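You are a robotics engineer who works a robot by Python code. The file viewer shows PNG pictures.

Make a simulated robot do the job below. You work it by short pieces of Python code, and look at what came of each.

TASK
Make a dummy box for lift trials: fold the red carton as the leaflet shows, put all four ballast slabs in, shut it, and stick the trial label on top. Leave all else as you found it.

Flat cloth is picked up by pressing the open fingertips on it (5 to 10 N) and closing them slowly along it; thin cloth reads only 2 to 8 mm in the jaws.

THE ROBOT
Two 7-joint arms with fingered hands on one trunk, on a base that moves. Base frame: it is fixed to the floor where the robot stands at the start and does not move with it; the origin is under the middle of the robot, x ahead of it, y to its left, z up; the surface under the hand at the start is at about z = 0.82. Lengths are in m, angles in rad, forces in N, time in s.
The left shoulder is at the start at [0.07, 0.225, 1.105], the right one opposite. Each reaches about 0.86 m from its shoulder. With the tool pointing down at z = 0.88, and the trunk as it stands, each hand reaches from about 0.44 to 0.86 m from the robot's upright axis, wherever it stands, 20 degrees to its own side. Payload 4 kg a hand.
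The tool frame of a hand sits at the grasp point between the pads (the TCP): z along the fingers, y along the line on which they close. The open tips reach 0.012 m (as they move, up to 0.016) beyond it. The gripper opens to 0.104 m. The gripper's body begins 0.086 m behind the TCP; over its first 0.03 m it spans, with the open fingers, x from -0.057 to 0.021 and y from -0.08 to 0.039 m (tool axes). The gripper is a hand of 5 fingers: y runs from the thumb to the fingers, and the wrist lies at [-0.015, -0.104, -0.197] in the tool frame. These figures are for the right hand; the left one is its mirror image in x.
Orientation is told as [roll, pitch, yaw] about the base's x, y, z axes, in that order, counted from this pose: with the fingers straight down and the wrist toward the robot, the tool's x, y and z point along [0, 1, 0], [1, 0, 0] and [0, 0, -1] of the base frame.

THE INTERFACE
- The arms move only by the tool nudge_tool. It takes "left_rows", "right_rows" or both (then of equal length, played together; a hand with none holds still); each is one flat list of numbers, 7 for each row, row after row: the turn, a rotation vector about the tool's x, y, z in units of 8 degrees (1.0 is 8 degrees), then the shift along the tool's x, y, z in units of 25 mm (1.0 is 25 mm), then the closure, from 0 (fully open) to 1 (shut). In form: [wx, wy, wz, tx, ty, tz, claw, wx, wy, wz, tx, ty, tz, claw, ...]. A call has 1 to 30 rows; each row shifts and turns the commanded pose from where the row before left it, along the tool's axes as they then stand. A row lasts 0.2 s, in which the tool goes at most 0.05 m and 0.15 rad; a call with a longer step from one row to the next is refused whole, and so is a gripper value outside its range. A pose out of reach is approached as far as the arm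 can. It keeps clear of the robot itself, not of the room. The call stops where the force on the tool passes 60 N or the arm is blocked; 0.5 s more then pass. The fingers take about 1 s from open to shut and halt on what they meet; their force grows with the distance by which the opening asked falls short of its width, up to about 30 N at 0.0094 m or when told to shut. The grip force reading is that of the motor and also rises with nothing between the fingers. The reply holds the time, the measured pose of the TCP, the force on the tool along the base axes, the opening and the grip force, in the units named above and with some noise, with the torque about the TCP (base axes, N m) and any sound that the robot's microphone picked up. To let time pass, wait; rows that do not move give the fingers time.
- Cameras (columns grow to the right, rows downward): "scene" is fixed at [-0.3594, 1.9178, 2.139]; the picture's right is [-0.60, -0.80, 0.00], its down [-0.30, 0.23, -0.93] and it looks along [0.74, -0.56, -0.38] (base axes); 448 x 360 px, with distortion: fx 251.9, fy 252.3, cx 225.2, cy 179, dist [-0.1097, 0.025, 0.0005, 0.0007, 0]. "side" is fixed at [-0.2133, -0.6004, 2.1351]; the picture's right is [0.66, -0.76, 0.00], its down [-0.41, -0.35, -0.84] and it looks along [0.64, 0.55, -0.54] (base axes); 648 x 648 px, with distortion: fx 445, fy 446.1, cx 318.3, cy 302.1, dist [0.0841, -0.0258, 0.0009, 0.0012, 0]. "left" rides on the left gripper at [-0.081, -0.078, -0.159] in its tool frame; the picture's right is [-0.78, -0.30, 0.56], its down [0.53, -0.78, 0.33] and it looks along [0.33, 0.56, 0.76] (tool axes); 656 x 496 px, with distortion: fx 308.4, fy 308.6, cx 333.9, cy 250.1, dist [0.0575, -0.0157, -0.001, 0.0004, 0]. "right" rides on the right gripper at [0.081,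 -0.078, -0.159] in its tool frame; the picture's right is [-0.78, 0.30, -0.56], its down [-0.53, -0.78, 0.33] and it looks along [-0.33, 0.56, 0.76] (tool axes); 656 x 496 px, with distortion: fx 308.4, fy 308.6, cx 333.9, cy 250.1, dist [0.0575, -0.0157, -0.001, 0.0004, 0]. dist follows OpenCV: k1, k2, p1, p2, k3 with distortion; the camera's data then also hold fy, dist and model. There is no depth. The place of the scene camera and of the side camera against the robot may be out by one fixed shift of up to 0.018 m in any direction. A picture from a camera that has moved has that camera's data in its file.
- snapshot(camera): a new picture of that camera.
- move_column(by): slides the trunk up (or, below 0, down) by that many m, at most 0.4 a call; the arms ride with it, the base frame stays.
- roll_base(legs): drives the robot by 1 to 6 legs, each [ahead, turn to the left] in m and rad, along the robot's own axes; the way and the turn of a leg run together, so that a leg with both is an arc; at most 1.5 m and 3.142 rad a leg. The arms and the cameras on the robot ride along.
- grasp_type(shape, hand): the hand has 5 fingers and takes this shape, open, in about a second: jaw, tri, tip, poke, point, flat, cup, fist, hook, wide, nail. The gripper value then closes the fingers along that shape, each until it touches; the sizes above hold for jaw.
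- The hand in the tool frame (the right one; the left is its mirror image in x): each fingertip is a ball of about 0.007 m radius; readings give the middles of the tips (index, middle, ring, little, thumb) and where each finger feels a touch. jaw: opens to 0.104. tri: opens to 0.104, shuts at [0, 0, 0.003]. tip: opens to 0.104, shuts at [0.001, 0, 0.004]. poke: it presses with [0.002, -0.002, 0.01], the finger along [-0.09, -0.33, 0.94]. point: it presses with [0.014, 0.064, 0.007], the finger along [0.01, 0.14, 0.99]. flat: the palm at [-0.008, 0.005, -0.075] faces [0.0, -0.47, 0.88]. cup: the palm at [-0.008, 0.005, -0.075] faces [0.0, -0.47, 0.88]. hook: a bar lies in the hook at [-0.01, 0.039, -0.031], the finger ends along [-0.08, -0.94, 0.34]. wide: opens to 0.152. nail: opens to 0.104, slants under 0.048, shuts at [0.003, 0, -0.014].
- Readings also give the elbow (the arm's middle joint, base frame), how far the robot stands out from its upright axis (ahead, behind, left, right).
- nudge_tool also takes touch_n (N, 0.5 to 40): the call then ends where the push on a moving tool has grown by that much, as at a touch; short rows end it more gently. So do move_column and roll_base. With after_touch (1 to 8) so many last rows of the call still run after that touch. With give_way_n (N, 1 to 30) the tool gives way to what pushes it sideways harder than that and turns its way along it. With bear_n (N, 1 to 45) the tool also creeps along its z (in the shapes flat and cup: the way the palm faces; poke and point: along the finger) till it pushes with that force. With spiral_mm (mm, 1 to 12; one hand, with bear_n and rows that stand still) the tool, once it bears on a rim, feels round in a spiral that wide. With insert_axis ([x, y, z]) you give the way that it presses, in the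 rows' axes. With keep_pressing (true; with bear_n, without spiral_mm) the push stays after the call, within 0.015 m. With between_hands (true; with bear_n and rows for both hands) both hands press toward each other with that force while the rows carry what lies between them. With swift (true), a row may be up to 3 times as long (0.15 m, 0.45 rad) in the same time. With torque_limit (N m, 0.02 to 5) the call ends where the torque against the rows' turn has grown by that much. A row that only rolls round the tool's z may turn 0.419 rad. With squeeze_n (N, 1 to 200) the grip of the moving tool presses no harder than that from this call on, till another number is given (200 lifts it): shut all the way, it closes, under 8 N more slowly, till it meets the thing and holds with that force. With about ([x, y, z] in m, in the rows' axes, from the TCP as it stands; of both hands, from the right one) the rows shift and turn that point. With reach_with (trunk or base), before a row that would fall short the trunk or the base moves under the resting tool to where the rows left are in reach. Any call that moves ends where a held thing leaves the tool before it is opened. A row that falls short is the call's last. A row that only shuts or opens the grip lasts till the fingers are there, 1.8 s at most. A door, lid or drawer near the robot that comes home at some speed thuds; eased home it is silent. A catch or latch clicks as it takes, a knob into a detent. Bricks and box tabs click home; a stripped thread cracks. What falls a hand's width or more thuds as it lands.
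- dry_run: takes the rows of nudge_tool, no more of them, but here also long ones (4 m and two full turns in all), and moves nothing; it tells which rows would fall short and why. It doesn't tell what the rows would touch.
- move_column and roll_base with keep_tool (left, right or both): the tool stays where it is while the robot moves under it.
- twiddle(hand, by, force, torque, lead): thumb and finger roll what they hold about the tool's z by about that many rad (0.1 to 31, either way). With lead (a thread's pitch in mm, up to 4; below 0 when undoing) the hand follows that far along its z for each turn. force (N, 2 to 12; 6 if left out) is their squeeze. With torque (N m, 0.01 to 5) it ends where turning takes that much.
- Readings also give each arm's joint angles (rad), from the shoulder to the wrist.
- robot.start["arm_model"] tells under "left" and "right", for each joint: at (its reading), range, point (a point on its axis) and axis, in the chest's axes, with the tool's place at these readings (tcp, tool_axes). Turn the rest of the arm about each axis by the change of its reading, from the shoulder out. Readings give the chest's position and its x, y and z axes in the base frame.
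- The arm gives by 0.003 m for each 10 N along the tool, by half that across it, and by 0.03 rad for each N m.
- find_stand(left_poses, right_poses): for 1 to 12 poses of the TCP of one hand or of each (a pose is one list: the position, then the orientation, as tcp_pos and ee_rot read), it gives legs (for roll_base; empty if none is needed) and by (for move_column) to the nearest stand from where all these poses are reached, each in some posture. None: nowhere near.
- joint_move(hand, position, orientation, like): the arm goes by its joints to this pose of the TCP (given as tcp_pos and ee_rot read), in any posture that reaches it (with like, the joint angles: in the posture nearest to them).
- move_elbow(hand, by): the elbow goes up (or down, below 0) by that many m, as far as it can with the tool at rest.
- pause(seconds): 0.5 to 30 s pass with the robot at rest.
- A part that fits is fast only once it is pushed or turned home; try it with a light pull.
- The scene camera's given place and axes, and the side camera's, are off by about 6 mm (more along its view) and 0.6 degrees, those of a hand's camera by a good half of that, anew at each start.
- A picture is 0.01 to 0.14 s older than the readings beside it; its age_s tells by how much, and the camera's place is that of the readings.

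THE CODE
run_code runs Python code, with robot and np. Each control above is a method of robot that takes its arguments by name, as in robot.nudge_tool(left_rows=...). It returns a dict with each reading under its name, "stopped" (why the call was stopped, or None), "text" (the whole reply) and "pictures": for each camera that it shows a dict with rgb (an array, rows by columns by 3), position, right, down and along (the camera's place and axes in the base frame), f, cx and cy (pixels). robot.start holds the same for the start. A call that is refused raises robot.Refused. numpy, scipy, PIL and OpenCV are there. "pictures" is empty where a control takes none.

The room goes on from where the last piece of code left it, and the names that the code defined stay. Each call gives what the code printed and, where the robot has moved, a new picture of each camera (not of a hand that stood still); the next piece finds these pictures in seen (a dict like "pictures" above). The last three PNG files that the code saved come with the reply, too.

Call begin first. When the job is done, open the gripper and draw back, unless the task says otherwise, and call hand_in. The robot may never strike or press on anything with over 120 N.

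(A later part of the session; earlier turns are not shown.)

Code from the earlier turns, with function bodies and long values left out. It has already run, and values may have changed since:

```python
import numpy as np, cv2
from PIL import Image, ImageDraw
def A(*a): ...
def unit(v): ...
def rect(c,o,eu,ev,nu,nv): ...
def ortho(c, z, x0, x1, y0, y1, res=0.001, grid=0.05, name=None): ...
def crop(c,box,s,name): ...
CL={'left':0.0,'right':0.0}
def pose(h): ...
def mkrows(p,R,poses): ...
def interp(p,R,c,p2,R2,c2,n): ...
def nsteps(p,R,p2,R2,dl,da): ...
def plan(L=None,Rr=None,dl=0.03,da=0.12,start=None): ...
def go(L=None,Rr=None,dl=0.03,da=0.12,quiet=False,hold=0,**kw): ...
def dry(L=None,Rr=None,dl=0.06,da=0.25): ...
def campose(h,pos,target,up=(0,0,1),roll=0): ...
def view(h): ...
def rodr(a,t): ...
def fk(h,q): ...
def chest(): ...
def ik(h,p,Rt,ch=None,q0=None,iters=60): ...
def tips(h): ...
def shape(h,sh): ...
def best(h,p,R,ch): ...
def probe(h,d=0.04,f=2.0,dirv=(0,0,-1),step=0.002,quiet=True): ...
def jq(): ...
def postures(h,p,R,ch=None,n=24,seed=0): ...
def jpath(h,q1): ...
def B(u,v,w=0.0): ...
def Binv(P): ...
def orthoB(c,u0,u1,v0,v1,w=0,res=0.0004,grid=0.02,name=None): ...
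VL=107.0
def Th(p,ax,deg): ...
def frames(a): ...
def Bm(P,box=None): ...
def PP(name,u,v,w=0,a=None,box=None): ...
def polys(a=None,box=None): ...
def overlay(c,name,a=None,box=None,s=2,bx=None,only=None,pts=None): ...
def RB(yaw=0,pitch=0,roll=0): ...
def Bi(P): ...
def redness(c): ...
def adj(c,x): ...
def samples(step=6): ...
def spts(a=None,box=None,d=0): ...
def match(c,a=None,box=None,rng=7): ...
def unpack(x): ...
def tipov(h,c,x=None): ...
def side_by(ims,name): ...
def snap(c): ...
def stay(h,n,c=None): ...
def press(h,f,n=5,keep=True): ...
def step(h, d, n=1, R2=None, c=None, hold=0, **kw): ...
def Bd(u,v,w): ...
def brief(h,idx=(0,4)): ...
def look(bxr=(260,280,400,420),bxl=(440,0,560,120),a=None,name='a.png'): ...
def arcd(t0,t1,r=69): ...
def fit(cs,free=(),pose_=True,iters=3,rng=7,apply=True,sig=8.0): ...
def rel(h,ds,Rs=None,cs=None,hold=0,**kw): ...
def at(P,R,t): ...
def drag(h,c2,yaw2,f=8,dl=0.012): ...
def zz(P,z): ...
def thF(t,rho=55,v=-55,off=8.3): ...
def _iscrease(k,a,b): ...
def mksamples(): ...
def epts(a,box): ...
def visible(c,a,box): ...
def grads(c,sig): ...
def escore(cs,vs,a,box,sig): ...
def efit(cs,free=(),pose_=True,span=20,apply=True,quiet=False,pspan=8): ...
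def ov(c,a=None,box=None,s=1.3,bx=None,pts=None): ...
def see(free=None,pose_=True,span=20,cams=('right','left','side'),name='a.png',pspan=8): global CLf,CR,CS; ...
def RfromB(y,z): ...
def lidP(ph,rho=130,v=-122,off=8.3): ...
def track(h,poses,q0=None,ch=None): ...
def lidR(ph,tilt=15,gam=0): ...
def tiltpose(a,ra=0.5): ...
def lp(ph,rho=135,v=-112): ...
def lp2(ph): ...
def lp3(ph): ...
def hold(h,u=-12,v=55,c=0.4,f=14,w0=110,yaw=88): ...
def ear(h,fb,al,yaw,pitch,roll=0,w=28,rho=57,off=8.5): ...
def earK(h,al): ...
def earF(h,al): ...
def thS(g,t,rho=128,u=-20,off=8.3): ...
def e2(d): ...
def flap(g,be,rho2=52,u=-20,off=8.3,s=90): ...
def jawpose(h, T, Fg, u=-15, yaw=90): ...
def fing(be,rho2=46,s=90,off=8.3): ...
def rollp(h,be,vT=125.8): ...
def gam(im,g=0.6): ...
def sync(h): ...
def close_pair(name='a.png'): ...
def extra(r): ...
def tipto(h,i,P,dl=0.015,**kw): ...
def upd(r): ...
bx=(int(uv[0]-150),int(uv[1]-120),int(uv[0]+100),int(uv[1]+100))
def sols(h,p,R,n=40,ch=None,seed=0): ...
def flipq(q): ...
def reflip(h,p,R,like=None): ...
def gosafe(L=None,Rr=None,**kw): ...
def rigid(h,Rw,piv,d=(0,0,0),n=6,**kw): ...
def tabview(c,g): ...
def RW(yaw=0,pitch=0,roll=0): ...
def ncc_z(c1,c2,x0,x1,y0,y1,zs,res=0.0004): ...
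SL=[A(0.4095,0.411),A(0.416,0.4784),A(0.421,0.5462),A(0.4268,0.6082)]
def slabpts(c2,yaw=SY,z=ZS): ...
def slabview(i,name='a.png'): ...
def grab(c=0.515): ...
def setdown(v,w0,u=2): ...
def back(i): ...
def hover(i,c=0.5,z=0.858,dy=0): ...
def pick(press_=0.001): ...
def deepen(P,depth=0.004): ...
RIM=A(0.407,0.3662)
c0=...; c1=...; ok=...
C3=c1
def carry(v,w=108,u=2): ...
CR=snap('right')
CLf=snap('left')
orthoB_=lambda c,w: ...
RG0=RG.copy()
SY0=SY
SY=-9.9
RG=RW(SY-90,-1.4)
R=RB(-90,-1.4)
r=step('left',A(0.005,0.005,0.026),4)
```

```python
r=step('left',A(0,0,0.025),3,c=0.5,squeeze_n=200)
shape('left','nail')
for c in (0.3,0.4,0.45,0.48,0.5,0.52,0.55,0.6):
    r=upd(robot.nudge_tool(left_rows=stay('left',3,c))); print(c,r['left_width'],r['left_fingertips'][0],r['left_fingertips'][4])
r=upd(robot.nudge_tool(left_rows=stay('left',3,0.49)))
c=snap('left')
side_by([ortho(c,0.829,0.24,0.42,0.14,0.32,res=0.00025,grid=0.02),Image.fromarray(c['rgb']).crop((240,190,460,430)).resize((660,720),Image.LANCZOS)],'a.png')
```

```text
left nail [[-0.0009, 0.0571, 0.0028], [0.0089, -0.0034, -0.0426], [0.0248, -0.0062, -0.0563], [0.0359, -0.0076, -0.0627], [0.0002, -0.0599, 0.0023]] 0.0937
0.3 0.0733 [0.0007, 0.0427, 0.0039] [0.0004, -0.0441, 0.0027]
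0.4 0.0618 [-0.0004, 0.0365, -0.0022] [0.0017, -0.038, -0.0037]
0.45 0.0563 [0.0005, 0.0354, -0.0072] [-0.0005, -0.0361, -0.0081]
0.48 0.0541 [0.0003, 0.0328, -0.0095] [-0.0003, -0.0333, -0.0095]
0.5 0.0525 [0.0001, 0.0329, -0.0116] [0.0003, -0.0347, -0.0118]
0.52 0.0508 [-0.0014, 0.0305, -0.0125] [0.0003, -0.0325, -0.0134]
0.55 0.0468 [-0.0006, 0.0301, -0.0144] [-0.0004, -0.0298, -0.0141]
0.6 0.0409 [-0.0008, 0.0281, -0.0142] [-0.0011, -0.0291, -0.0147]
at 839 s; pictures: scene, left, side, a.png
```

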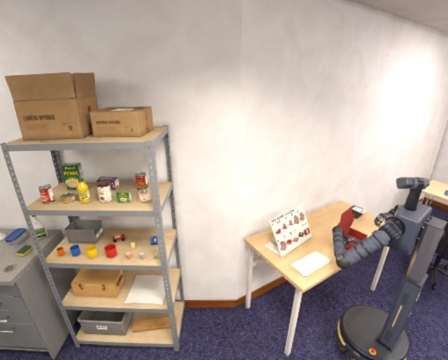

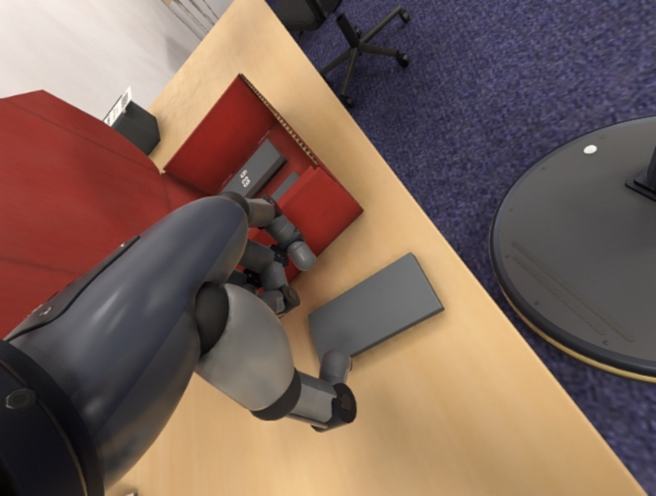

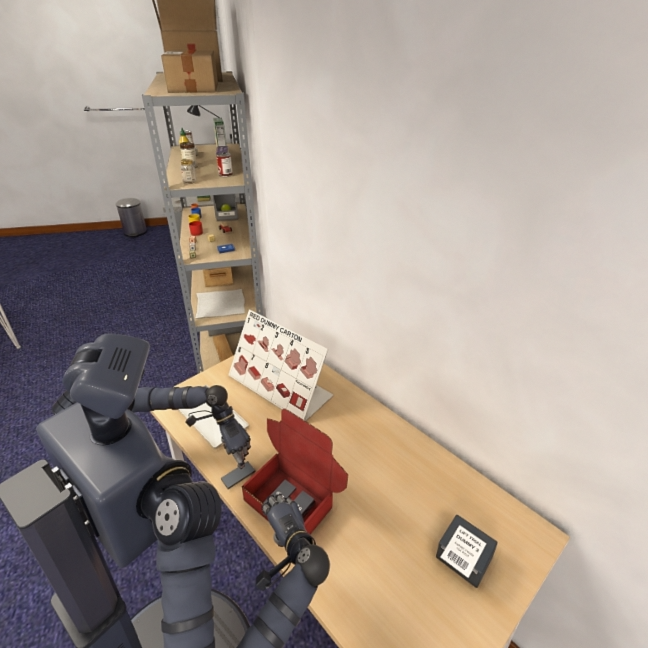

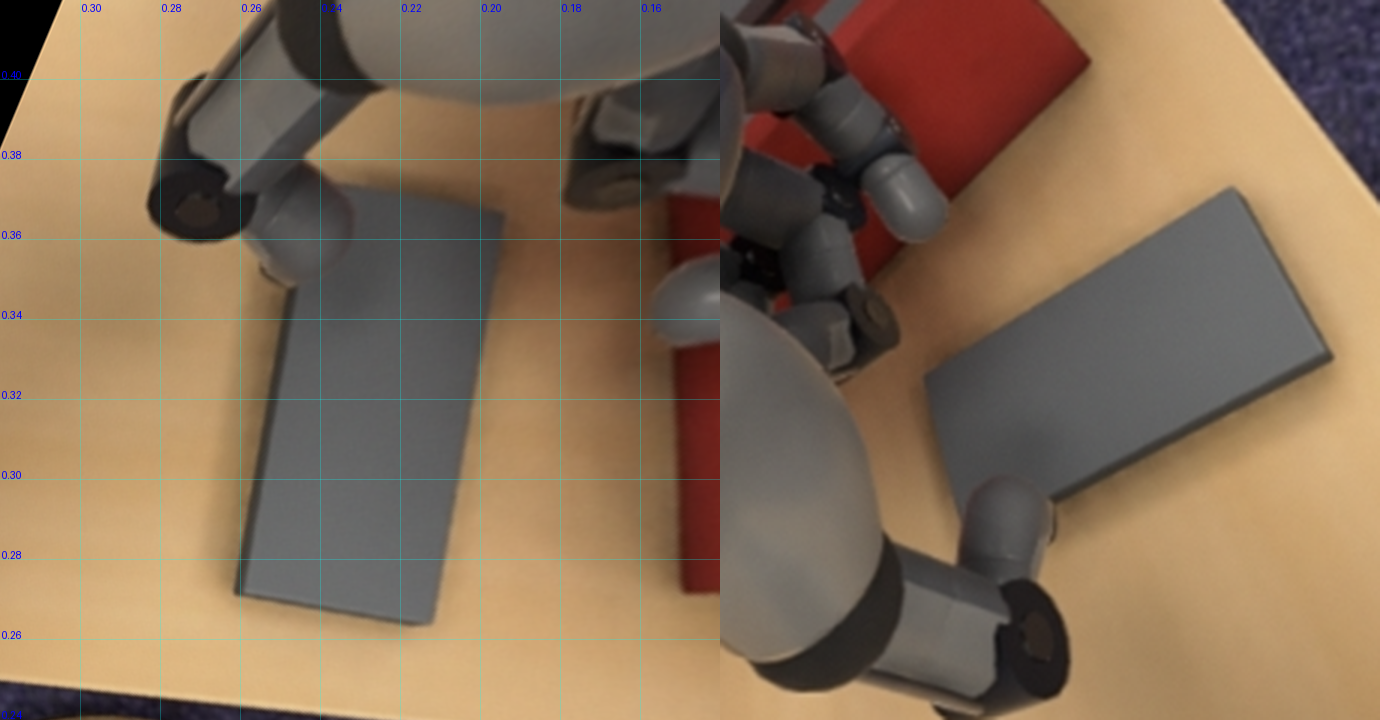

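```python
shape('left','tri'); r=upd(robot.nudge_tool(left_rows=stay('left',4,0.5)))
SL[4]=A(0.319,0.2268); SY=-9.9; RG=RW(SY-90,-0.3)
hover(4,z=0.853)
r=grab(); assert pose('left')[0][2]<0.8345
r=upd(robot.nudge_tool(left_rows=stay('left',3),bear_n=6)); print(pose('left')[0],r.get('left_touch'),r.get('left_mean force'))
r=upd(robot.nudge_tool(left_rows=stay('left',5,0.75),squeeze_n=7,bear_n=6)); print(r['left_width'],r['left_grip_force'],r.get('left_touch'),r.get('left_mean force'),pose('left')[0])
r=step('left',A(0,0,0.012),4); print(r['stopped'],r['left_width'],r['left_grip_force'],r.get('left_touch'),r['left_force'],pose('left')[0])
assert r['left_width']>0.035 and not r['stopped']
RG=RG0; SY=SY0
r=go(L=[(A(0.35,0.275,0.851),RG,0.75),(A(RIM[0],RIM[1],0.851),RG,0.75)],dl=0.025,quiet=True); print(r['stopped'],r['left_width'],r.get('left_touch'))
assert r['left_width']>0.035 and not r['stopped']
def deepen2(depth=0.0035):
    r=probe('left',0.02,2.0); z0=pose('left')[0][2]; print('rim touch',pose('left')[0],r.get('left_touch'))
    r=upd(robot.nudge_tool(left_rows=stay('left',1),squeeze_n=4))
    for i in range(4):
        r=step('left',A(0,0,-0.0015),1,hold=1); print('  dz %.1f'%((pose('left')[0][2]-z0)*1000),r['left_force'],r['left_width'],r['left_grip_force'],r.get('left_touch'))
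        if z0-pose('left')[0][2]>depth or r['left_force'][2]>14: break
    r=upd(robot.nudge_tool(left_rows=stay('left',3),squeeze_n=13))
    r=step('left',A(0,0,0.02),4,hold=1); print(r['stopped'],r['left_width'],r['left_grip_force'],r.get('left_touch'),r['left_force'])
    return r['left_width']>0.035 and not r['stopped']
ok=deepen2(); c2=snap('left')
side_by([Image.fromarray(x['rgb']).crop((250,190,470,410)).resize((770,770),Image.LANCZOS) for x in (c1,c2)],'a.png'); print(ok)
```

```text
left tri [[-0.0081, 0.0596, 0.0033], [0.0091, 0.0542, 0.0044], [0.0254, -0.0068, -0.0557], [0.0368, -0.0084, -0.061], [-0.0011, -0.0581, 0.0022]] 0.0966
tcp [0.3171 0.2284 0.8534] mid err [-1.6  2.4] tips [[0.3037, 0.1976, 0.8502], [0.3204, 0.1946, 0.8502], [0.3435, 0.2318, 0.9083], [0.3226, 0.2622, 0.8501]]
touch z 0.8317 [None, None, None, None, [-0.0043, -0.0371, 0.0119]] [0.1, 0.5, 0.2] 0.0509
[0.3171 0.2279 0.8314] [None, [0.0134, 0.0311, 0.012], None, None, [-0.0043, -0.037, 0.0125]] [-0.2, 0.52, 5.19]
0.0432 7.6 [[-0.0078, 0.0224, 0.0041], [0.0098, 0.023, 0.0063], None, None, [-0.0016, -0.0296, 0.0069]] [0.24, 0.82, 5.99] [0.3169 0.2285 0.8314]
None 0.0429 7.2 [[-0.0081, 0.0221, 0.0045], [0.0091, 0.0221, 0.0037], None, None, [-0.0001, -0.0259, 0.0026]] [0.2, 0.3, -1.3] [0.3172 0.2271 0.8417]
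None 0.0428 [[-0.0079, 0.0219, 0.0035], [0.0086, 0.0228, 0.0042], None, None, [0.0, -0.0255, 0.0032]]
rim touch [0.4075 0.3681 0.8419] [[-0.008, 0.0219, 0.0037], [0.0093, 0.0219, 0.0036], None, None, [0.0002, -0.0265, 0.0028]]
  dz -0.4 [0.0, -0.1, 1.6] 0.044 3.9 [[-0.0093, 0.0218, 0.0039], [0.0094, 0.0225, 0.0039], None, None, [0.0004, -0.0255, 0.0033]]
  dz 1.1 [0.7, 0.8, 4.3] 0.044 3.5 [[-0.0086, 0.0216, 0.0042], [0.0094, 0.0218, 0.0033], None, None, [0.0006, -0.0259, 0.003]]
  dz -0.6 [-0.2, 1.2, 5.0] 0.0442 3.6 [[-0.0096, 0.0218, 0.0039], [0.0093, 0.0224, 0.0045], None, None, [-0.0005, -0.0263, 0.0029]]
  dz -1.0 [-0.4, 1.8, 4.3] 0.0443 4.2 [[-0.0093, 0.0217, 0.0042], [0.0093, 0.0219, 0.0041], None, None, [0.0003, -0.0263, 0.0022]]
None 0.042 13.2 [[-0.0078, 0.0223, 0.0041], [0.0088, 0.0233, 0.004], None, None, [0.0, -0.026, 0.0029]] [-0.4, -0.3, -0.2]
True
at 858 s; pictures: scene, left, side, a.png
```

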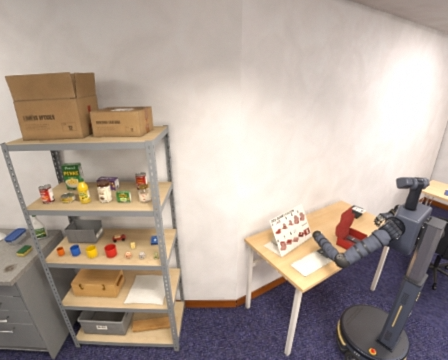

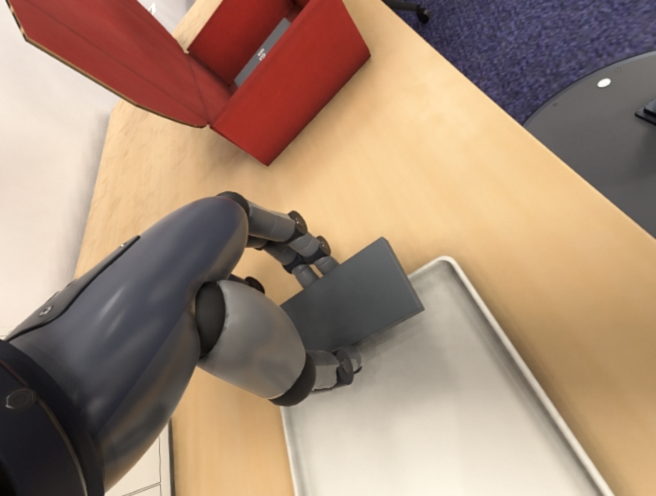

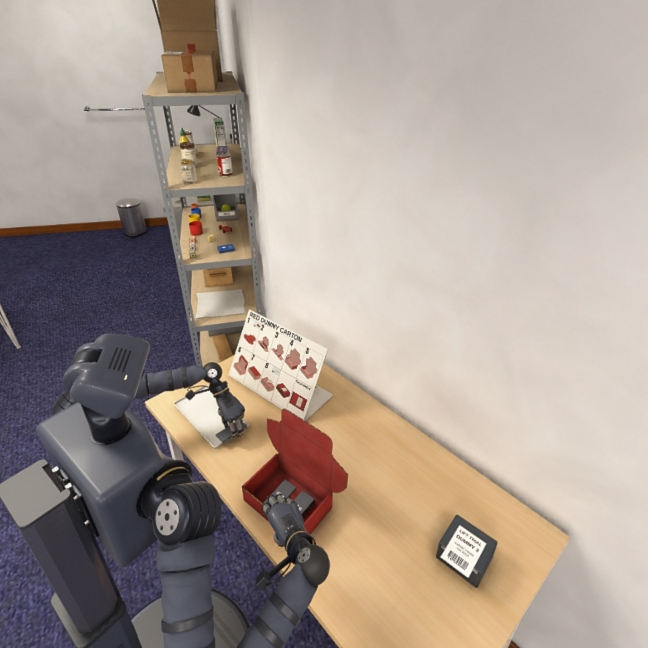

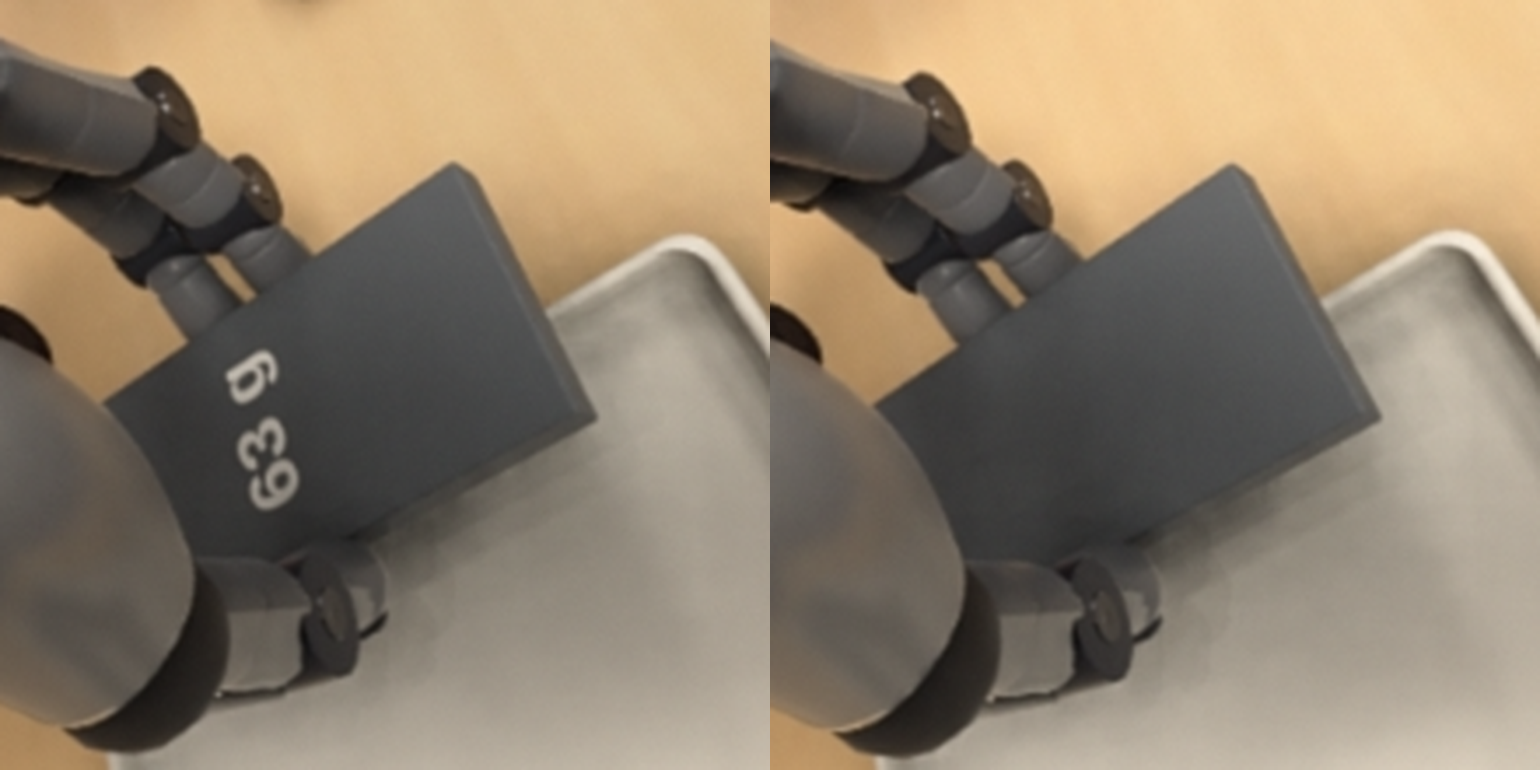

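```python
carry(38,u=1)
setdown(38,8,u=1)
CLf=snap('left'); CR=snap('right'); efit([CLf,CR],['K','F'],True,4,pspan=5)
gosafe(L=[(Bm((0,75,125)),RB(-90,0),0.5)],squeeze_n=200); c=snap('left')
side_by([ov(CLf,s=1.11),orthoB_(c,17)],'b.png')
```

```text
carried None 0.042 13.0 [[-0.0083, 0.0234, 0.0039], [0.0093, 0.0231, 0.0038], None, None, [0.0003, -0.0265, 0.0032]]
l tcp [-1.5 38.9 20.9] tips [-9.4 12.1 16.9] [-1.7 69.7 17.9] F [-0.4, 0.0, 0.7] touch [[-0.0076, 0.0231, 0.0041], [0.0089, 0.0231, 0.0034], None, None, [0.0002, -0.0247, 0.0027]] stopped in row 10 (left hand): the force on the tool changed by as much as was asked; the commanded pose now lies on the row's line, as far along as the tool got []
released 0.0552 None [-0.1, -0.22, 0.58]
efit d [-0.6  3.3] -0.21 {'K': 86.9, 'F': 87.3} box [0.356  0.0307] 2.03
at 872 s; pictures: scene, left, side, b.png
```

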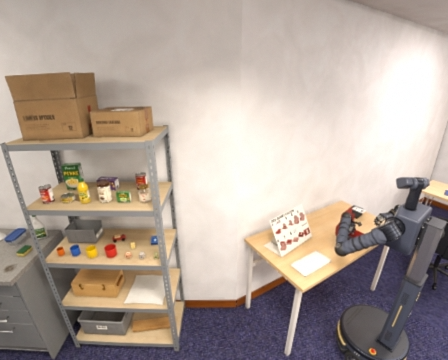

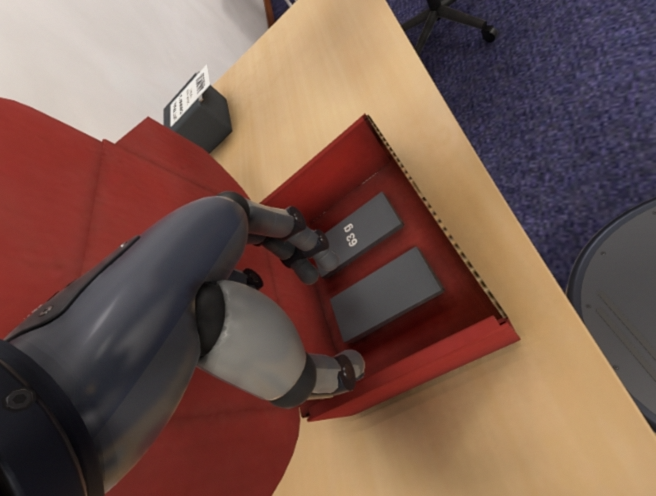

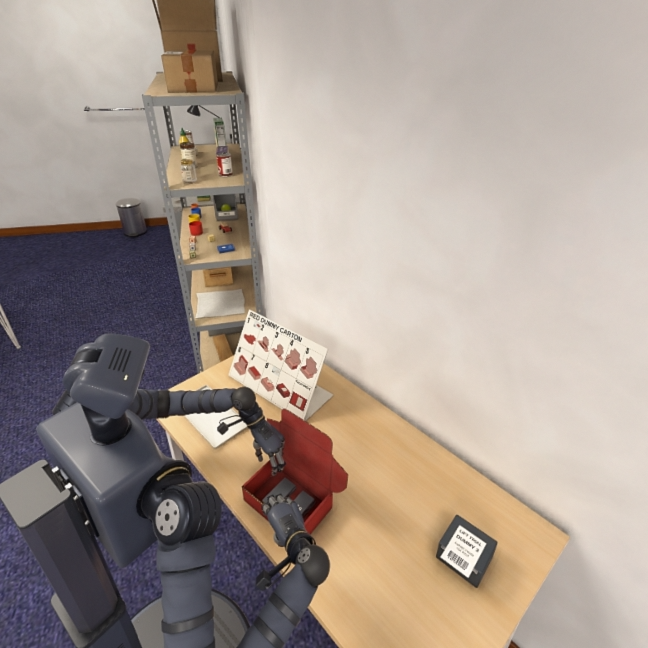

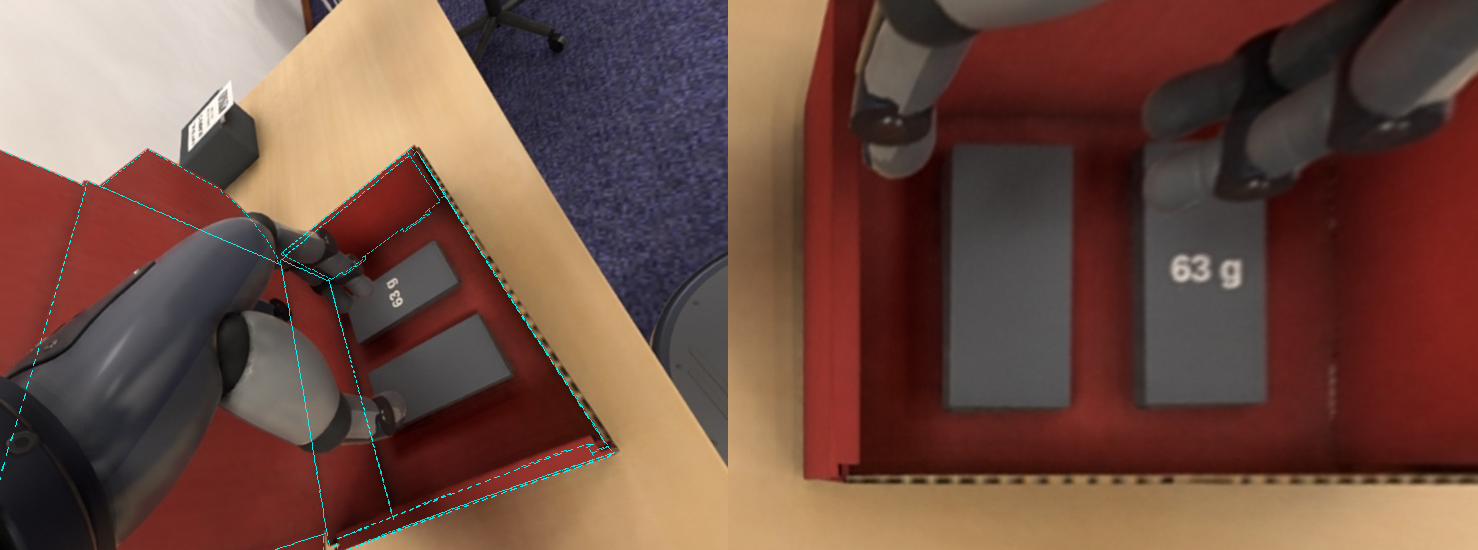

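```python
gosafe(L=[(Bm((-30,130,170)),RB(-85,-5),0.5),(A(0.25,0.33,1.04),RW(-60,-25),0.5)])
shape('left','jaw')
r=upd(robot.roll_base(legs=[[-0.26,0]])); print(r['stopped']); jq()
bx,by,bh=r['robot x, y, heading']
pT=A(bx+0.38,by-0.22,1.07); RT=RW(30,-35)
for mg,q,el in sols('right',pT,RT,14)[:8]: print(round(mg,2),np.round(q,2),np.round(el,2))
# feasibility of the flap grips from the coming stand
def dustpose(g,th,rho=30,s=100,rev=False,lean=0):
    S='L' if g>0 else 'R'; a={'d'+S:th}
    P=PP('d'+S,146.3+s,g*(VL+rho),0,a); e=unit(PP('d'+S,146.3+s+10,g*(VL+rho),0,a)-P); n=unit(PP('d'+S,146.3+s,g*(VL+rho),10,a)-P)
    y=n if rev else -n; z=-e; return P,np.array([np.cross(y,z),y,z]).T
for chz in (1.33,1.42):
  ch=(A(-0.14,0.03,chz),np.eye(3))
  for rev in (False,True):
    print('chest',chz,'rev',rev)
    s0=sols('right',*dustpose(-1,60,52 if rev else 30,rev=rev),10,ch=ch)
    seen_=[]
    for mg,q,el in s0:
        if any(np.abs(q-x).max()<0.8 for x in seen_): continue
        seen_.append(q); out=[]
        for th in (0,120):
            qq=q
            for t in np.linspace(60,th,4): qq,e,m,el=ik('right',*dustpose(-1,t,52 if rev else 30,rev=rev),ch,qq,30)
            out.append((np.round(qq,1).tolist(),round(e,3),round(m,2)))
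        print('  ',out)
```

```text
NOT RUN: left hand would fall short: row 5, 6 (row 5: joint 4 at its end (1 is at the shoulder); short by 0.008 m and 0.017 rad; the last pose is in reach with the trunk moved by 0.05 m; with reach_with the robot looks for a place from which the rows are in reach)
Traceback (most recent call last):
  File "code138", line 2, in <module>
    gosafe(L=[(Bm((-30,130,170)),RB(-85,-5),0.5),(A(0.25,0.33,1.04),RW(-60,-25),0.5)])
    ~~~~~~^^^^^^^^^^^^^^^^^^^^^^^^^^^^^^^^^^^^^^^^^^^^^^^^^^^^^^^^^^^^^^^^^^^^^^^^^^^^
  File "code107", line 7, in gosafe
    print('NOT RUN:',t.split('\n')[0]); raise RuntimeError('out of reach')
                                        ^^^^^^^^^^^^^^^^^^^^^^^^^^^^^^^^^^
RuntimeError: out of reach
at 872 s; pictures: scene, side
```

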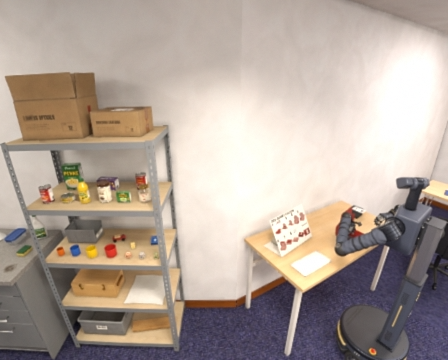

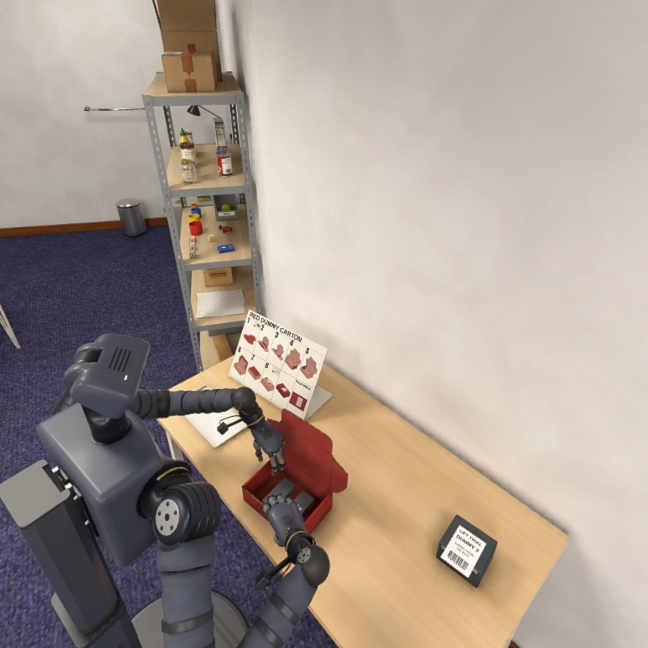

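```python
gosafe(L=[(Bm((-30,130,170)),RB(-85,-5),0.5),(A(0.30,0.31,1.0),RW(-70,-15),0.5)])
shape('left','jaw')
r=upd(robot.roll_base(legs=[[-0.26,0]])); print(r['stopped']); jq()
bx,by,bh=r['robot x, y, heading']
pT=A(bx+0.38,by-0.22,1.05); RT=RW(30,-35)
for mg,q,el in sols('right',pT,RT,12)[:8]: print(round(mg,2),np.round(q,2),np.round(el,2))
def dustpose(g,th,rho=30,s=100,rev=False,lean=0):
    S='L' if g>0 else 'R'; a={'d'+S:th}
    P=PP('d'+S,146.3+s,g*(VL+rho),0,a); e=unit(PP('d'+S,146.3+s+10,g*(VL+rho),0,a)-P); n=unit(PP('d'+S,146.3+s,g*(VL+rho),10,a)-P)
    y=n if rev else -n; z=-e; return P,np.array([np.cross(y,z),y,z]).T
for chz in (1.33,1.42):
  ch=(A(-0.14,0.03,chz),np.eye(3))
  for rev in (False,True):
    print('chest',chz,'rev',rev)
    s0=sols('right',*dustpose(-1,60,52 if rev else 30,rev=rev),10,ch=ch)
    seen_=[]
    for mg,q,el in s0:
        if any(np.abs(q-x).max()<0.8 for x in seen_): continue
        seen_.append(q); out=[]
        for th in (0,120):
            qq=q
            for t in np.linspace(60,th,4): qq,e,m,el=ik('right',*dustpose(-1,t,52 if rev else 30,rev=rev),ch,qq,30)
            out.append((np.round(qq,1).tolist(),round(float(e),3),round(float(m),2)))
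        print('  ',out)
```

```text
left jaw [[-0.0056, 0.0585, 0.0025], [0.0111, 0.0589, 0.0042], [0.0294, 0.0552, 0.0008], [0.0424, 0.0471, -0.0136], [-0.0001, -0.0589, 0.0021]] 0.1018
None
left [0.216, 1.126, -0.492, 2.342, 1.428, -0.852, -0.436] elbow [-0.2047, 0.6894, 1.1322]
right [2.423, 2.524, -2.452, 2.346, 1.967, -1.339, -1.162] elbow [-0.4133, -0.2562, 1.0677]
chest [-0.3249, 0.1691, 1.2769] [-0.3212, 0.1684, -0.003]
chest 1.33 rev False
   [([1.6, 0.6, -2.0, 1.7, -2.3, 1.0, -1.7], 0.0, 0.58), ([1.5, -0.1, -2.1, 0.8, -1.4, 1.8, -0.3], 0.0, 0.18)]
   [([0.4, -0.2, -0.1, 1.7, 2.9, 1.5, -3.0], 0.079, 0.0), ([0.9, -0.4, 0.2, 0.9, 2.1, 2.0, -1.1], 0.129, 0.0)]
   [([0.6, 0.3, -0.6, 1.7, 0.3, -1.5, 0.5], 0.0, 0.49), ([0.9, -0.4, 0.2, 0.9, -1.1, -2.0, 2.0], 0.128, 0.0)]
chest 1.33 rev True
   [([1.4, 0.1, -2.0, 0.4, -1.0, 1.9, 0.3], 0.027, 0.09), ([1.8, 0.5, -2.4, 1.6, -1.0, 0.3, 2.8], 0.0, 0.22)]
   [([1.4, 0.1, -2.0, 0.4, 2.1, -1.9, -2.8], 0.027, 0.09), ([1.4, 0.7, -1.7, 1.6, 1.6, -0.7, -0.2], 0.0, 0.82)]
chest 1.42 rev False
   [([1.4, 0.5, -2.0, 1.5, -2.5, 0.9, -1.7], 0.0, 0.41), ([1.3, -0.2, -2.0, 0.5, -1.6, 1.8, -0.4], 0.0, 0.23)]
   [([0.5, 0.3, -0.7, 1.5, 0.2, -1.3, 0.6], 0.0, 0.75), ([1.0, -0.2, -0.7, 0.5, 0.1, -2.0, 2.5], 0.003, 0.0)]
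   [([0.3, -0.1, -0.1, 1.6, 2.9, 1.3, -3.0], 0.072, 0.0), ([0.9, -0.4, 0.1, 0.5, 2.3, 1.9, -0.8], 0.02, 0.0)]
chest 1.42 rev True
   [([1.3, 0.1, -2.0, 0.5, -1.0, 1.8, 0.3], 0.061, 0.23), ([1.6, 0.4, -2.3, 1.5, -1.0, 0.2, 2.6], 0.0, 0.23)]
   [([1.3, 0.1, -1.9, 0.5, 2.0, -1.8, -2.8], 0.059, 0.19), ([1.1, 0.6, -1.6, 1.5, 1.4, -0.7, -0.3], 0.0, 1.01)]
   [([1.3, -0.3, 2.1, 0.5, -2.2, -1.8, -3.0], 0.132, 0.0), ([1.7, -0.4, 2.6, 1.5, -1.2, -1.0, -2.3], 0.121, 0.0)]
   [([1.3, -0.3, 2.0, 0.5, 1.1, 1.8, -0.1], 0.061, 0.08), ([1.7, -0.4, 2.6, 1.5, 2.0, 1.0, 0.8], 0.122, 0.0)]
at 877 s; pictures: scene, right, left, side
```

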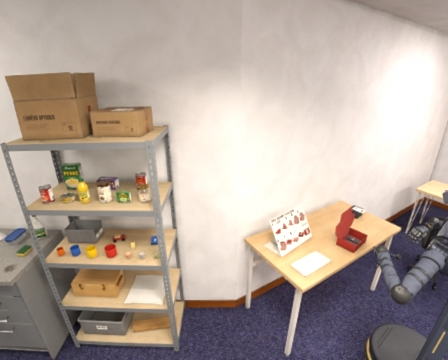

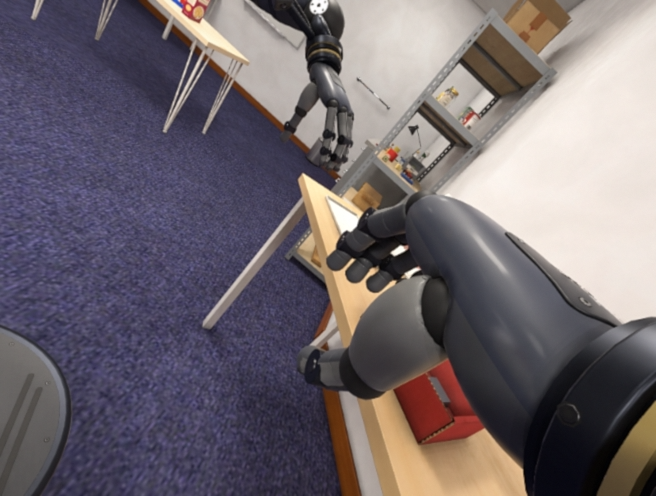

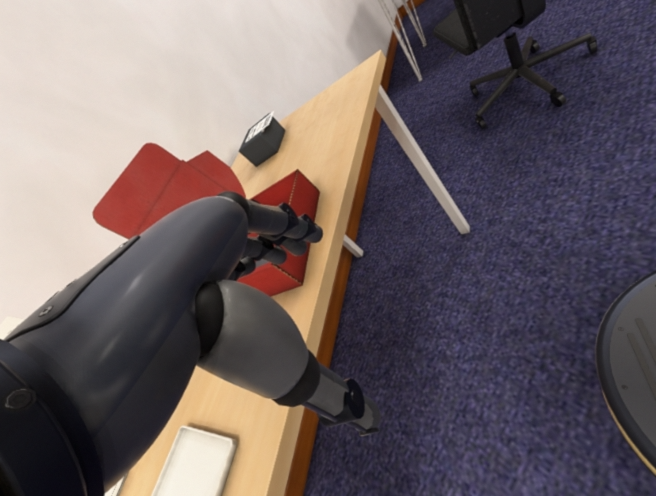

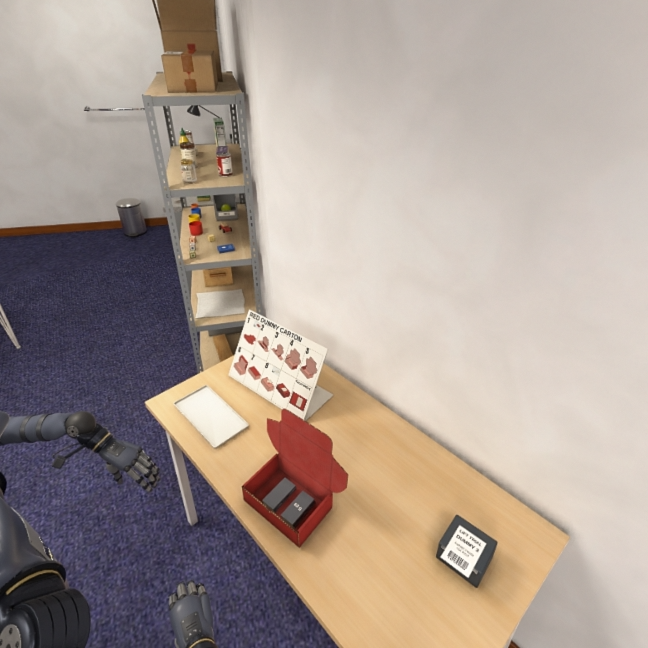

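```python
def dustpose(g,th,rho=26,s=106,lean=25,up=0):
    S='L' if g>0 else 'R'; a={'d'+S:th}
    P=PP('d'+S,146.3+s,g*(VL+rho),0,a); e=unit(PP('d'+S,146.3+s+10,g*(VL+rho),0,a)-P); n=unit(PP('d'+S,146.3+s,g*(VL+rho),10,a)-P); t=unit(PP('d'+S,146.3+s,g*(VL+rho+10),0,a)-P)
    l=np.radians(lean); y=-n; z=-(e*np.cos(l)+t*np.sin(l)); return P-z*(0.003+up),np.array([np.cross(y,z),y,z]).T
for bxx,chz in ((-0.12,1.33),(-0.12,1.42)):
    ch=(A(bxx,0.03,chz),np.eye(3)); print('chest',ch[0])
    for q in ([1.6,0.6,-2.0,1.7,-2.3,1.0,-1.7],[0.6,0.3,-0.6,1.7,0.3,-1.5,0.5],[1.2,0.6,-1.5,1.6,0.6,-1.0,0.9]):
        for th,up in ((0,0.06),(0,0),(40,0),(80,0),(120,0)):
            q,e,m,el=ik('right',*dustpose(-1,th,up=up),ch,q,40); print('  ',th,np.round(q,2),round(e,3),round(m,2),np.round(el,2))
        print()
pT=A(bx+0.45,by-0.25,1.05); RT=RW(30,-20)
for q in ([0.5,0.4,-0.8,1.8,0.3,-1.0,0.5],[1.0,0.6,-1.5,1.8,-2.3,1.0,-1.9]):
    q,e,m,el=ik('right',pT,RT,q0=q); print(np.round(q,2),round(e,3),round(m,2),np.round(el,2))
```

```text
chest [-0.12  0.03  1.33]
   0 [ 1.61  0.92 -1.93  1.83 -2.03  0.6  -1.85] 0.0 0.64 [ 0.16 -0.45  1.33]
   0 [ 1.48  0.84 -1.93  1.78 -2.25  0.56 -1.67] 0.0 0.61 [ 0.18 -0.43  1.3 ]
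   40 [ 1.54  0.64 -2.03  1.97 -2.55  1.23 -0.66] 0.0 0.31 [ 0.22 -0.38  1.31]
   80 [ 1.64  0.25 -2.13  1.75 -2.08  1.6  -0.02] 0.0 0.4 [ 0.27 -0.26  1.34]
   120 [ 1.6  -0.03 -2.14  1.24 -1.57  1.77  0.28] 0.0 0.24 [ 0.28 -0.17  1.33]

   0 [ 0.51  0.47 -0.32  1.83  0.74 -1.42  0.61] 0.0 0.59 [ 0.11 -0.34  1.08]
   0 [ 0.43  0.42 -0.38  1.78  0.65 -1.29  0.6 ] 0.0 0.71 [ 0.09 -0.32  1.06]
   40 [ 0.31  0.18 -0.43  1.97 -0.1  -1.59  1.23] 0.0 0.42 [ 0.07 -0.25  1.03]
   80 [ 0.34 -0.18 -0.47  1.75 -0.76 -1.87  1.66] 0.0 0.13 [ 0.07 -0.13  1.03]
   120 [ 0.55 -0.4  -0.24  1.24 -1.1  -2.01  2.2 ] 0.075 0.0 [ 0.12 -0.06  1.08]

   0 [ 1.12  0.93 -1.29  1.83  1.05 -0.87  1.07] 0.0 0.69 [ 0.14 -0.45  1.24]
   0 [ 1.03  0.85 -1.33  1.78  0.9  -0.81  1.16] 0.0 0.73 [ 0.15 -0.43  1.22]
   40 [ 0.97  0.69 -1.34  1.97  0.39 -1.46  2.05] 0.0 0.55 [ 0.17 -0.39  1.18]
   80 [ 1.07  0.37 -1.44  1.75  0.48 -2.01  2.69] 0.007 0.0 [ 0.23 -0.29  1.18]
   120 [ 1.08  0.04 -1.32  1.26  0.63 -2.01  3.  ] 0.169 0.0 [ 0.24 -0.19  1.18]

chest [-0.12  0.03  1.42]
   0 [ 1.42  0.85 -1.96  1.7  -2.27  0.46 -1.71] 0.0 0.6 [ 0.18 -0.43  1.38]
   0 [ 1.1   0.78 -1.67  1.61 -2.4   0.52 -1.78] 0.0 0.46 [ 0.17 -0.41  1.31]
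   40 [ 1.34  0.58 -2.07  1.79 -2.74  1.15 -0.58] 0.0 0.13 [ 0.23 -0.36  1.35]
   80 [ 1.38  0.23 -2.1   1.58 -2.29  1.58 -0.04] 0.0 0.43 [ 0.27 -0.25  1.35]
   120 [ 1.34 -0.07 -2.09  1.03 -1.79  1.74  0.24] 0.0 0.26 [ 0.27 -0.16  1.33]

   0 [ 0.37  0.42 -0.32  1.7   0.67 -1.21  0.49] 0.0 0.79 [ 0.08 -0.32  1.14]
   0 [ 0.32  0.35 -0.37  1.61  0.6  -1.08  0.47] 0.0 0.76 [ 0.07 -0.3   1.13]
   40 [ 0.2   0.19 -0.46  1.79 -0.16 -1.31  1.31] 0.0 0.59 [ 0.03 -0.25  1.1 ]
   80 [ 0.3  -0.05 -0.58  1.58 -0.61 -1.74  1.92] 0.0 0.27 [ 0.06 -0.17  1.11]
   120 [ 0.54 -0.36 -0.37  1.03 -0.81 -1.99  2.49] 0.0 0.01 [ 0.12 -0.07  1.17]

   0 [ 0.98  0.88 -1.35  1.7   0.92 -0.7   1.08] 0.0 0.81 [ 0.14 -0.44  1.3 ]
   0 [ 0.89  0.78 -1.37  1.61  0.78 -0.63  1.15] 0.0 0.91 [ 0.15 -0.41  1.27]
   40 [ 0.65  0.6  -1.16  1.79  0.15 -1.32  1.95] 0.0 0.69 [ 0.13 -0.37  1.2 ]
   80 [ 0.51  0.18 -0.92  1.58 -0.23 -1.87  2.23] 0.0 0.13 [ 0.12 -0.24  1.14]
   120 [ 0.54 -0.35 -0.4   1.03 -0.78 -2.01  2.5 ] 0.0 0.0 [ 0.12 -0.08  1.17]

[-0.    1.47 -0.26  2.34  0.85 -0.53  0.56] 0.0 0.17 [-0.24 -0.38  1.24]
[ 1.13  1.54 -1.43  2.34 -2.38  0.46 -2.44] 0.0 0.17 [-0.23 -0.39  1.27]
at 877 s; pictures: none, as the robot has not moved
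```

```python
for lean in (25,40,55):
  for bxx,chz in ((-0.18,1.42),(-0.10,1.42),(-0.18,1.30)):
    ch=(A(bxx,0.03,chz),np.eye(3)); out=[]
    for q in ([1.6,0.6,-2.0,1.7,-2.3,1.0,-1.7],[0.6,0.3,-0.6,1.7,0.3,-1.5,0.5]):
        ms=[]
        for th in (0,30,60,90,115):
            q,e,m,el=ik('right',*dustpose(-1,th,lean=lean),ch,q,30); ms.append(round(float(m),2) if e<0.003 else -round(float(e),2))
        out.append((ms,np.round(q,1).tolist()))
    print(lean,bxx,chz,out)
```

```text
25 -0.18 1.42 [([0.6, 0.19, 0.39, 0.44, 0.27], [1.3, -0.1, -2.0, 0.7, -1.9, 1.7, -0.0]), ([0.7, 0.59, 0.52, 0.22, 0.11], [0.8, -0.3, -0.5, 0.7, -0.5, -1.9, 2.6])]
25 -0.1 1.42 [([0.39, 0.01, 0.31, 0.36, 0.28], [1.4, -0.0, -2.1, 1.2, -1.8, 1.7, 0.3]), ([0.8, 0.6, 0.46, 0.19, 0.01], [0.4, -0.3, -0.4, 1.2, -0.8, -2.0, 2.4])]
25 -0.18 1.3 [([0.65, 0.45, 0.56, 0.39, 0.23], [1.6, -0.1, -2.1, 1.1, -1.7, 1.8, 0.0]), ([0.66, 0.51, 0.24, 0.04, -0.03], [0.8, -0.4, -0.2, 1.1, -1.0, -2.0, 2.2])]
40 -0.18 1.42 [([0.32, -0.02, 0.09, 0.43, 0.27], [1.2, -0.1, -2.0, 0.8, -2.2, 1.7, 0.2]), ([0.71, 0.59, 0.55, 0.36, 0.07], [0.6, -0.3, -0.5, 0.8, -0.8, -1.8, 2.7])]
40 -0.1 1.42 [([0.57, -0.08, 0.0, 0.3, 0.2], [1.3, -0.1, -2.1, 1.3, -2.0, 1.8, 0.5]), ([0.81, 0.6, 0.56, 0.33, 0.05], [0.3, -0.3, -0.5, 1.3, -1.1, -1.9, 2.5])]
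40 -0.18 1.3 [([0.6, 0.19, 0.28, 0.35, 0.2], [1.6, -0.1, -2.1, 1.2, -1.8, 1.8, 0.3]), ([0.71, 0.6, 0.47, 0.19, 0.02], [0.6, -0.4, -0.4, 1.2, -1.0, -2.0, 2.4])]
55 -0.18 1.42 [([0.42, 0.15, -0.23, -0.64, -0.54], [0.2, -0.4, 0.4, 1.5, -2.3, -0.9, -3.0]), ([0.69, 0.59, 0.51, 0.36, 0.05], [0.5, -0.4, -0.5, 0.8, -1.1, -1.7, 2.9])]
55 -0.1 1.42 [([0.6, 0.16, -0.16, -0.56, -0.46], [-0.1, -0.4, 0.2, 1.6, -2.3, -0.7, -3.0]), ([0.79, 0.59, 0.52, 0.38, 0.06], [0.2, -0.3, -0.5, 1.2, -1.2, -1.7, 2.8])]
55 -0.18 1.3 [([0.32, 0.1, -0.03, 0.29, 0.12], [1.5, -0.1, -2.2, 1.2, -2.0, 1.9, 0.5]), ([0.7, 0.6, 0.57, 0.33, 0.04], [0.5, -0.4, -0.5, 1.2, -1.2, -1.9, 2.5])]
at 877 s; pictures: none, as the robot has not moved
```

```python
for lean in (30,40):
  for bxx,chz in ((-0.16,1.42),(-0.10,1.42),(-0.13,1.36)):
    ch=(A(bxx,0.17,chz),np.eye(3)); out=[]
    for q in ([0.6,0.3,-0.6,1.7,0.3,-1.5,0.5],):
        ms=[]
        for th in (0,30,60,90,120):
            q,e,m,el=ik('right',*dustpose(-1,th,lean=lean),ch,q,30); ms.append(round(float(m),2) if e<0.003 else -round(float(e),2))
        out.append((ms,np.round(q,1).tolist()))
    q,e,m,el=ik('left',Bm((0,38,28)),RB(-88,0),ch,[0.86,0.05,-1.37,1.4,1.04,-0.95,-0.32])
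    print(lean,bxx,chz,out,'left',round(e,3),round(m,2))
r=upd(robot.move_column(by=0.12)); jq()
pT=A(bx+0.47,by-0.27,1.08); RT=RW(15,-20)
r=reflip('right',pT,RT,like=[0.3,0.4,-0.5,1.9,0.3,-1.2,0.5])
```

```text
30 -0.16 1.42 [([0.95, 0.87, 0.6, 0.42, 0.17], [0.5, -0.1, -0.2, 1.2, -0.8, -1.8, 2.3])] left 0.0 0.31
30 -0.1 1.42 [([0.98, 0.68, 0.59, 0.39, 0.15], [0.3, -0.2, -0.2, 1.5, -1.0, -1.9, 2.2])] left 0.0 0.48
30 -0.13 1.36 [([0.85, 0.65, 0.56, 0.3, 0.11], [0.4, -0.3, -0.1, 1.5, -1.0, -1.9, 2.1])] left 0.0 0.52
40 -0.16 1.42 [([0.93, 0.88, 0.59, 0.53, 0.25], [0.4, -0.1, -0.3, 1.2, -0.9, -1.8, 2.5])] left 0.0 0.31
40 -0.1 1.42 [([1.02, 0.72, 0.57, 0.51, 0.22], [0.2, -0.2, -0.3, 1.5, -1.0, -1.8, 2.4])] left 0.0 0.48
40 -0.13 1.36 [([0.88, 0.67, 0.52, 0.42, 0.17], [0.3, -0.2, -0.2, 1.5, -1.1, -1.8, 2.2])] left 0.0 0.52
left [0.215, 1.124, -0.49, 2.342, 1.428, -0.853, -0.438] elbow [-0.2055, 0.6901, 1.2515]
right [2.423, 2.524, -2.452, 2.347, 1.967, -1.339, -1.161] elbow [-0.4155, -0.2591, 1.1865]
chest [-0.3238, 0.1699, 1.3961] [-0.3211, 0.1684, -0.003]
target q [-0.19  0.91 -0.11  2.24  0.49 -0.8   0.45] 0.0 0.27
left [0.215, 1.124, -0.49, 2.344, 1.428, -0.853, -0.436] elbow [-0.2055, 0.6901, 1.2515]
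right [-0.19, 0.927, -0.112, 2.241, 0.49, -0.791, 0.457] elbow [-0.272, -0.3172, 1.1944]
chest [-0.3228, 0.17, 1.3956] [-0.3211, 0.1684, -0.003]
at 887 s; pictures: scene, right, left, side
```

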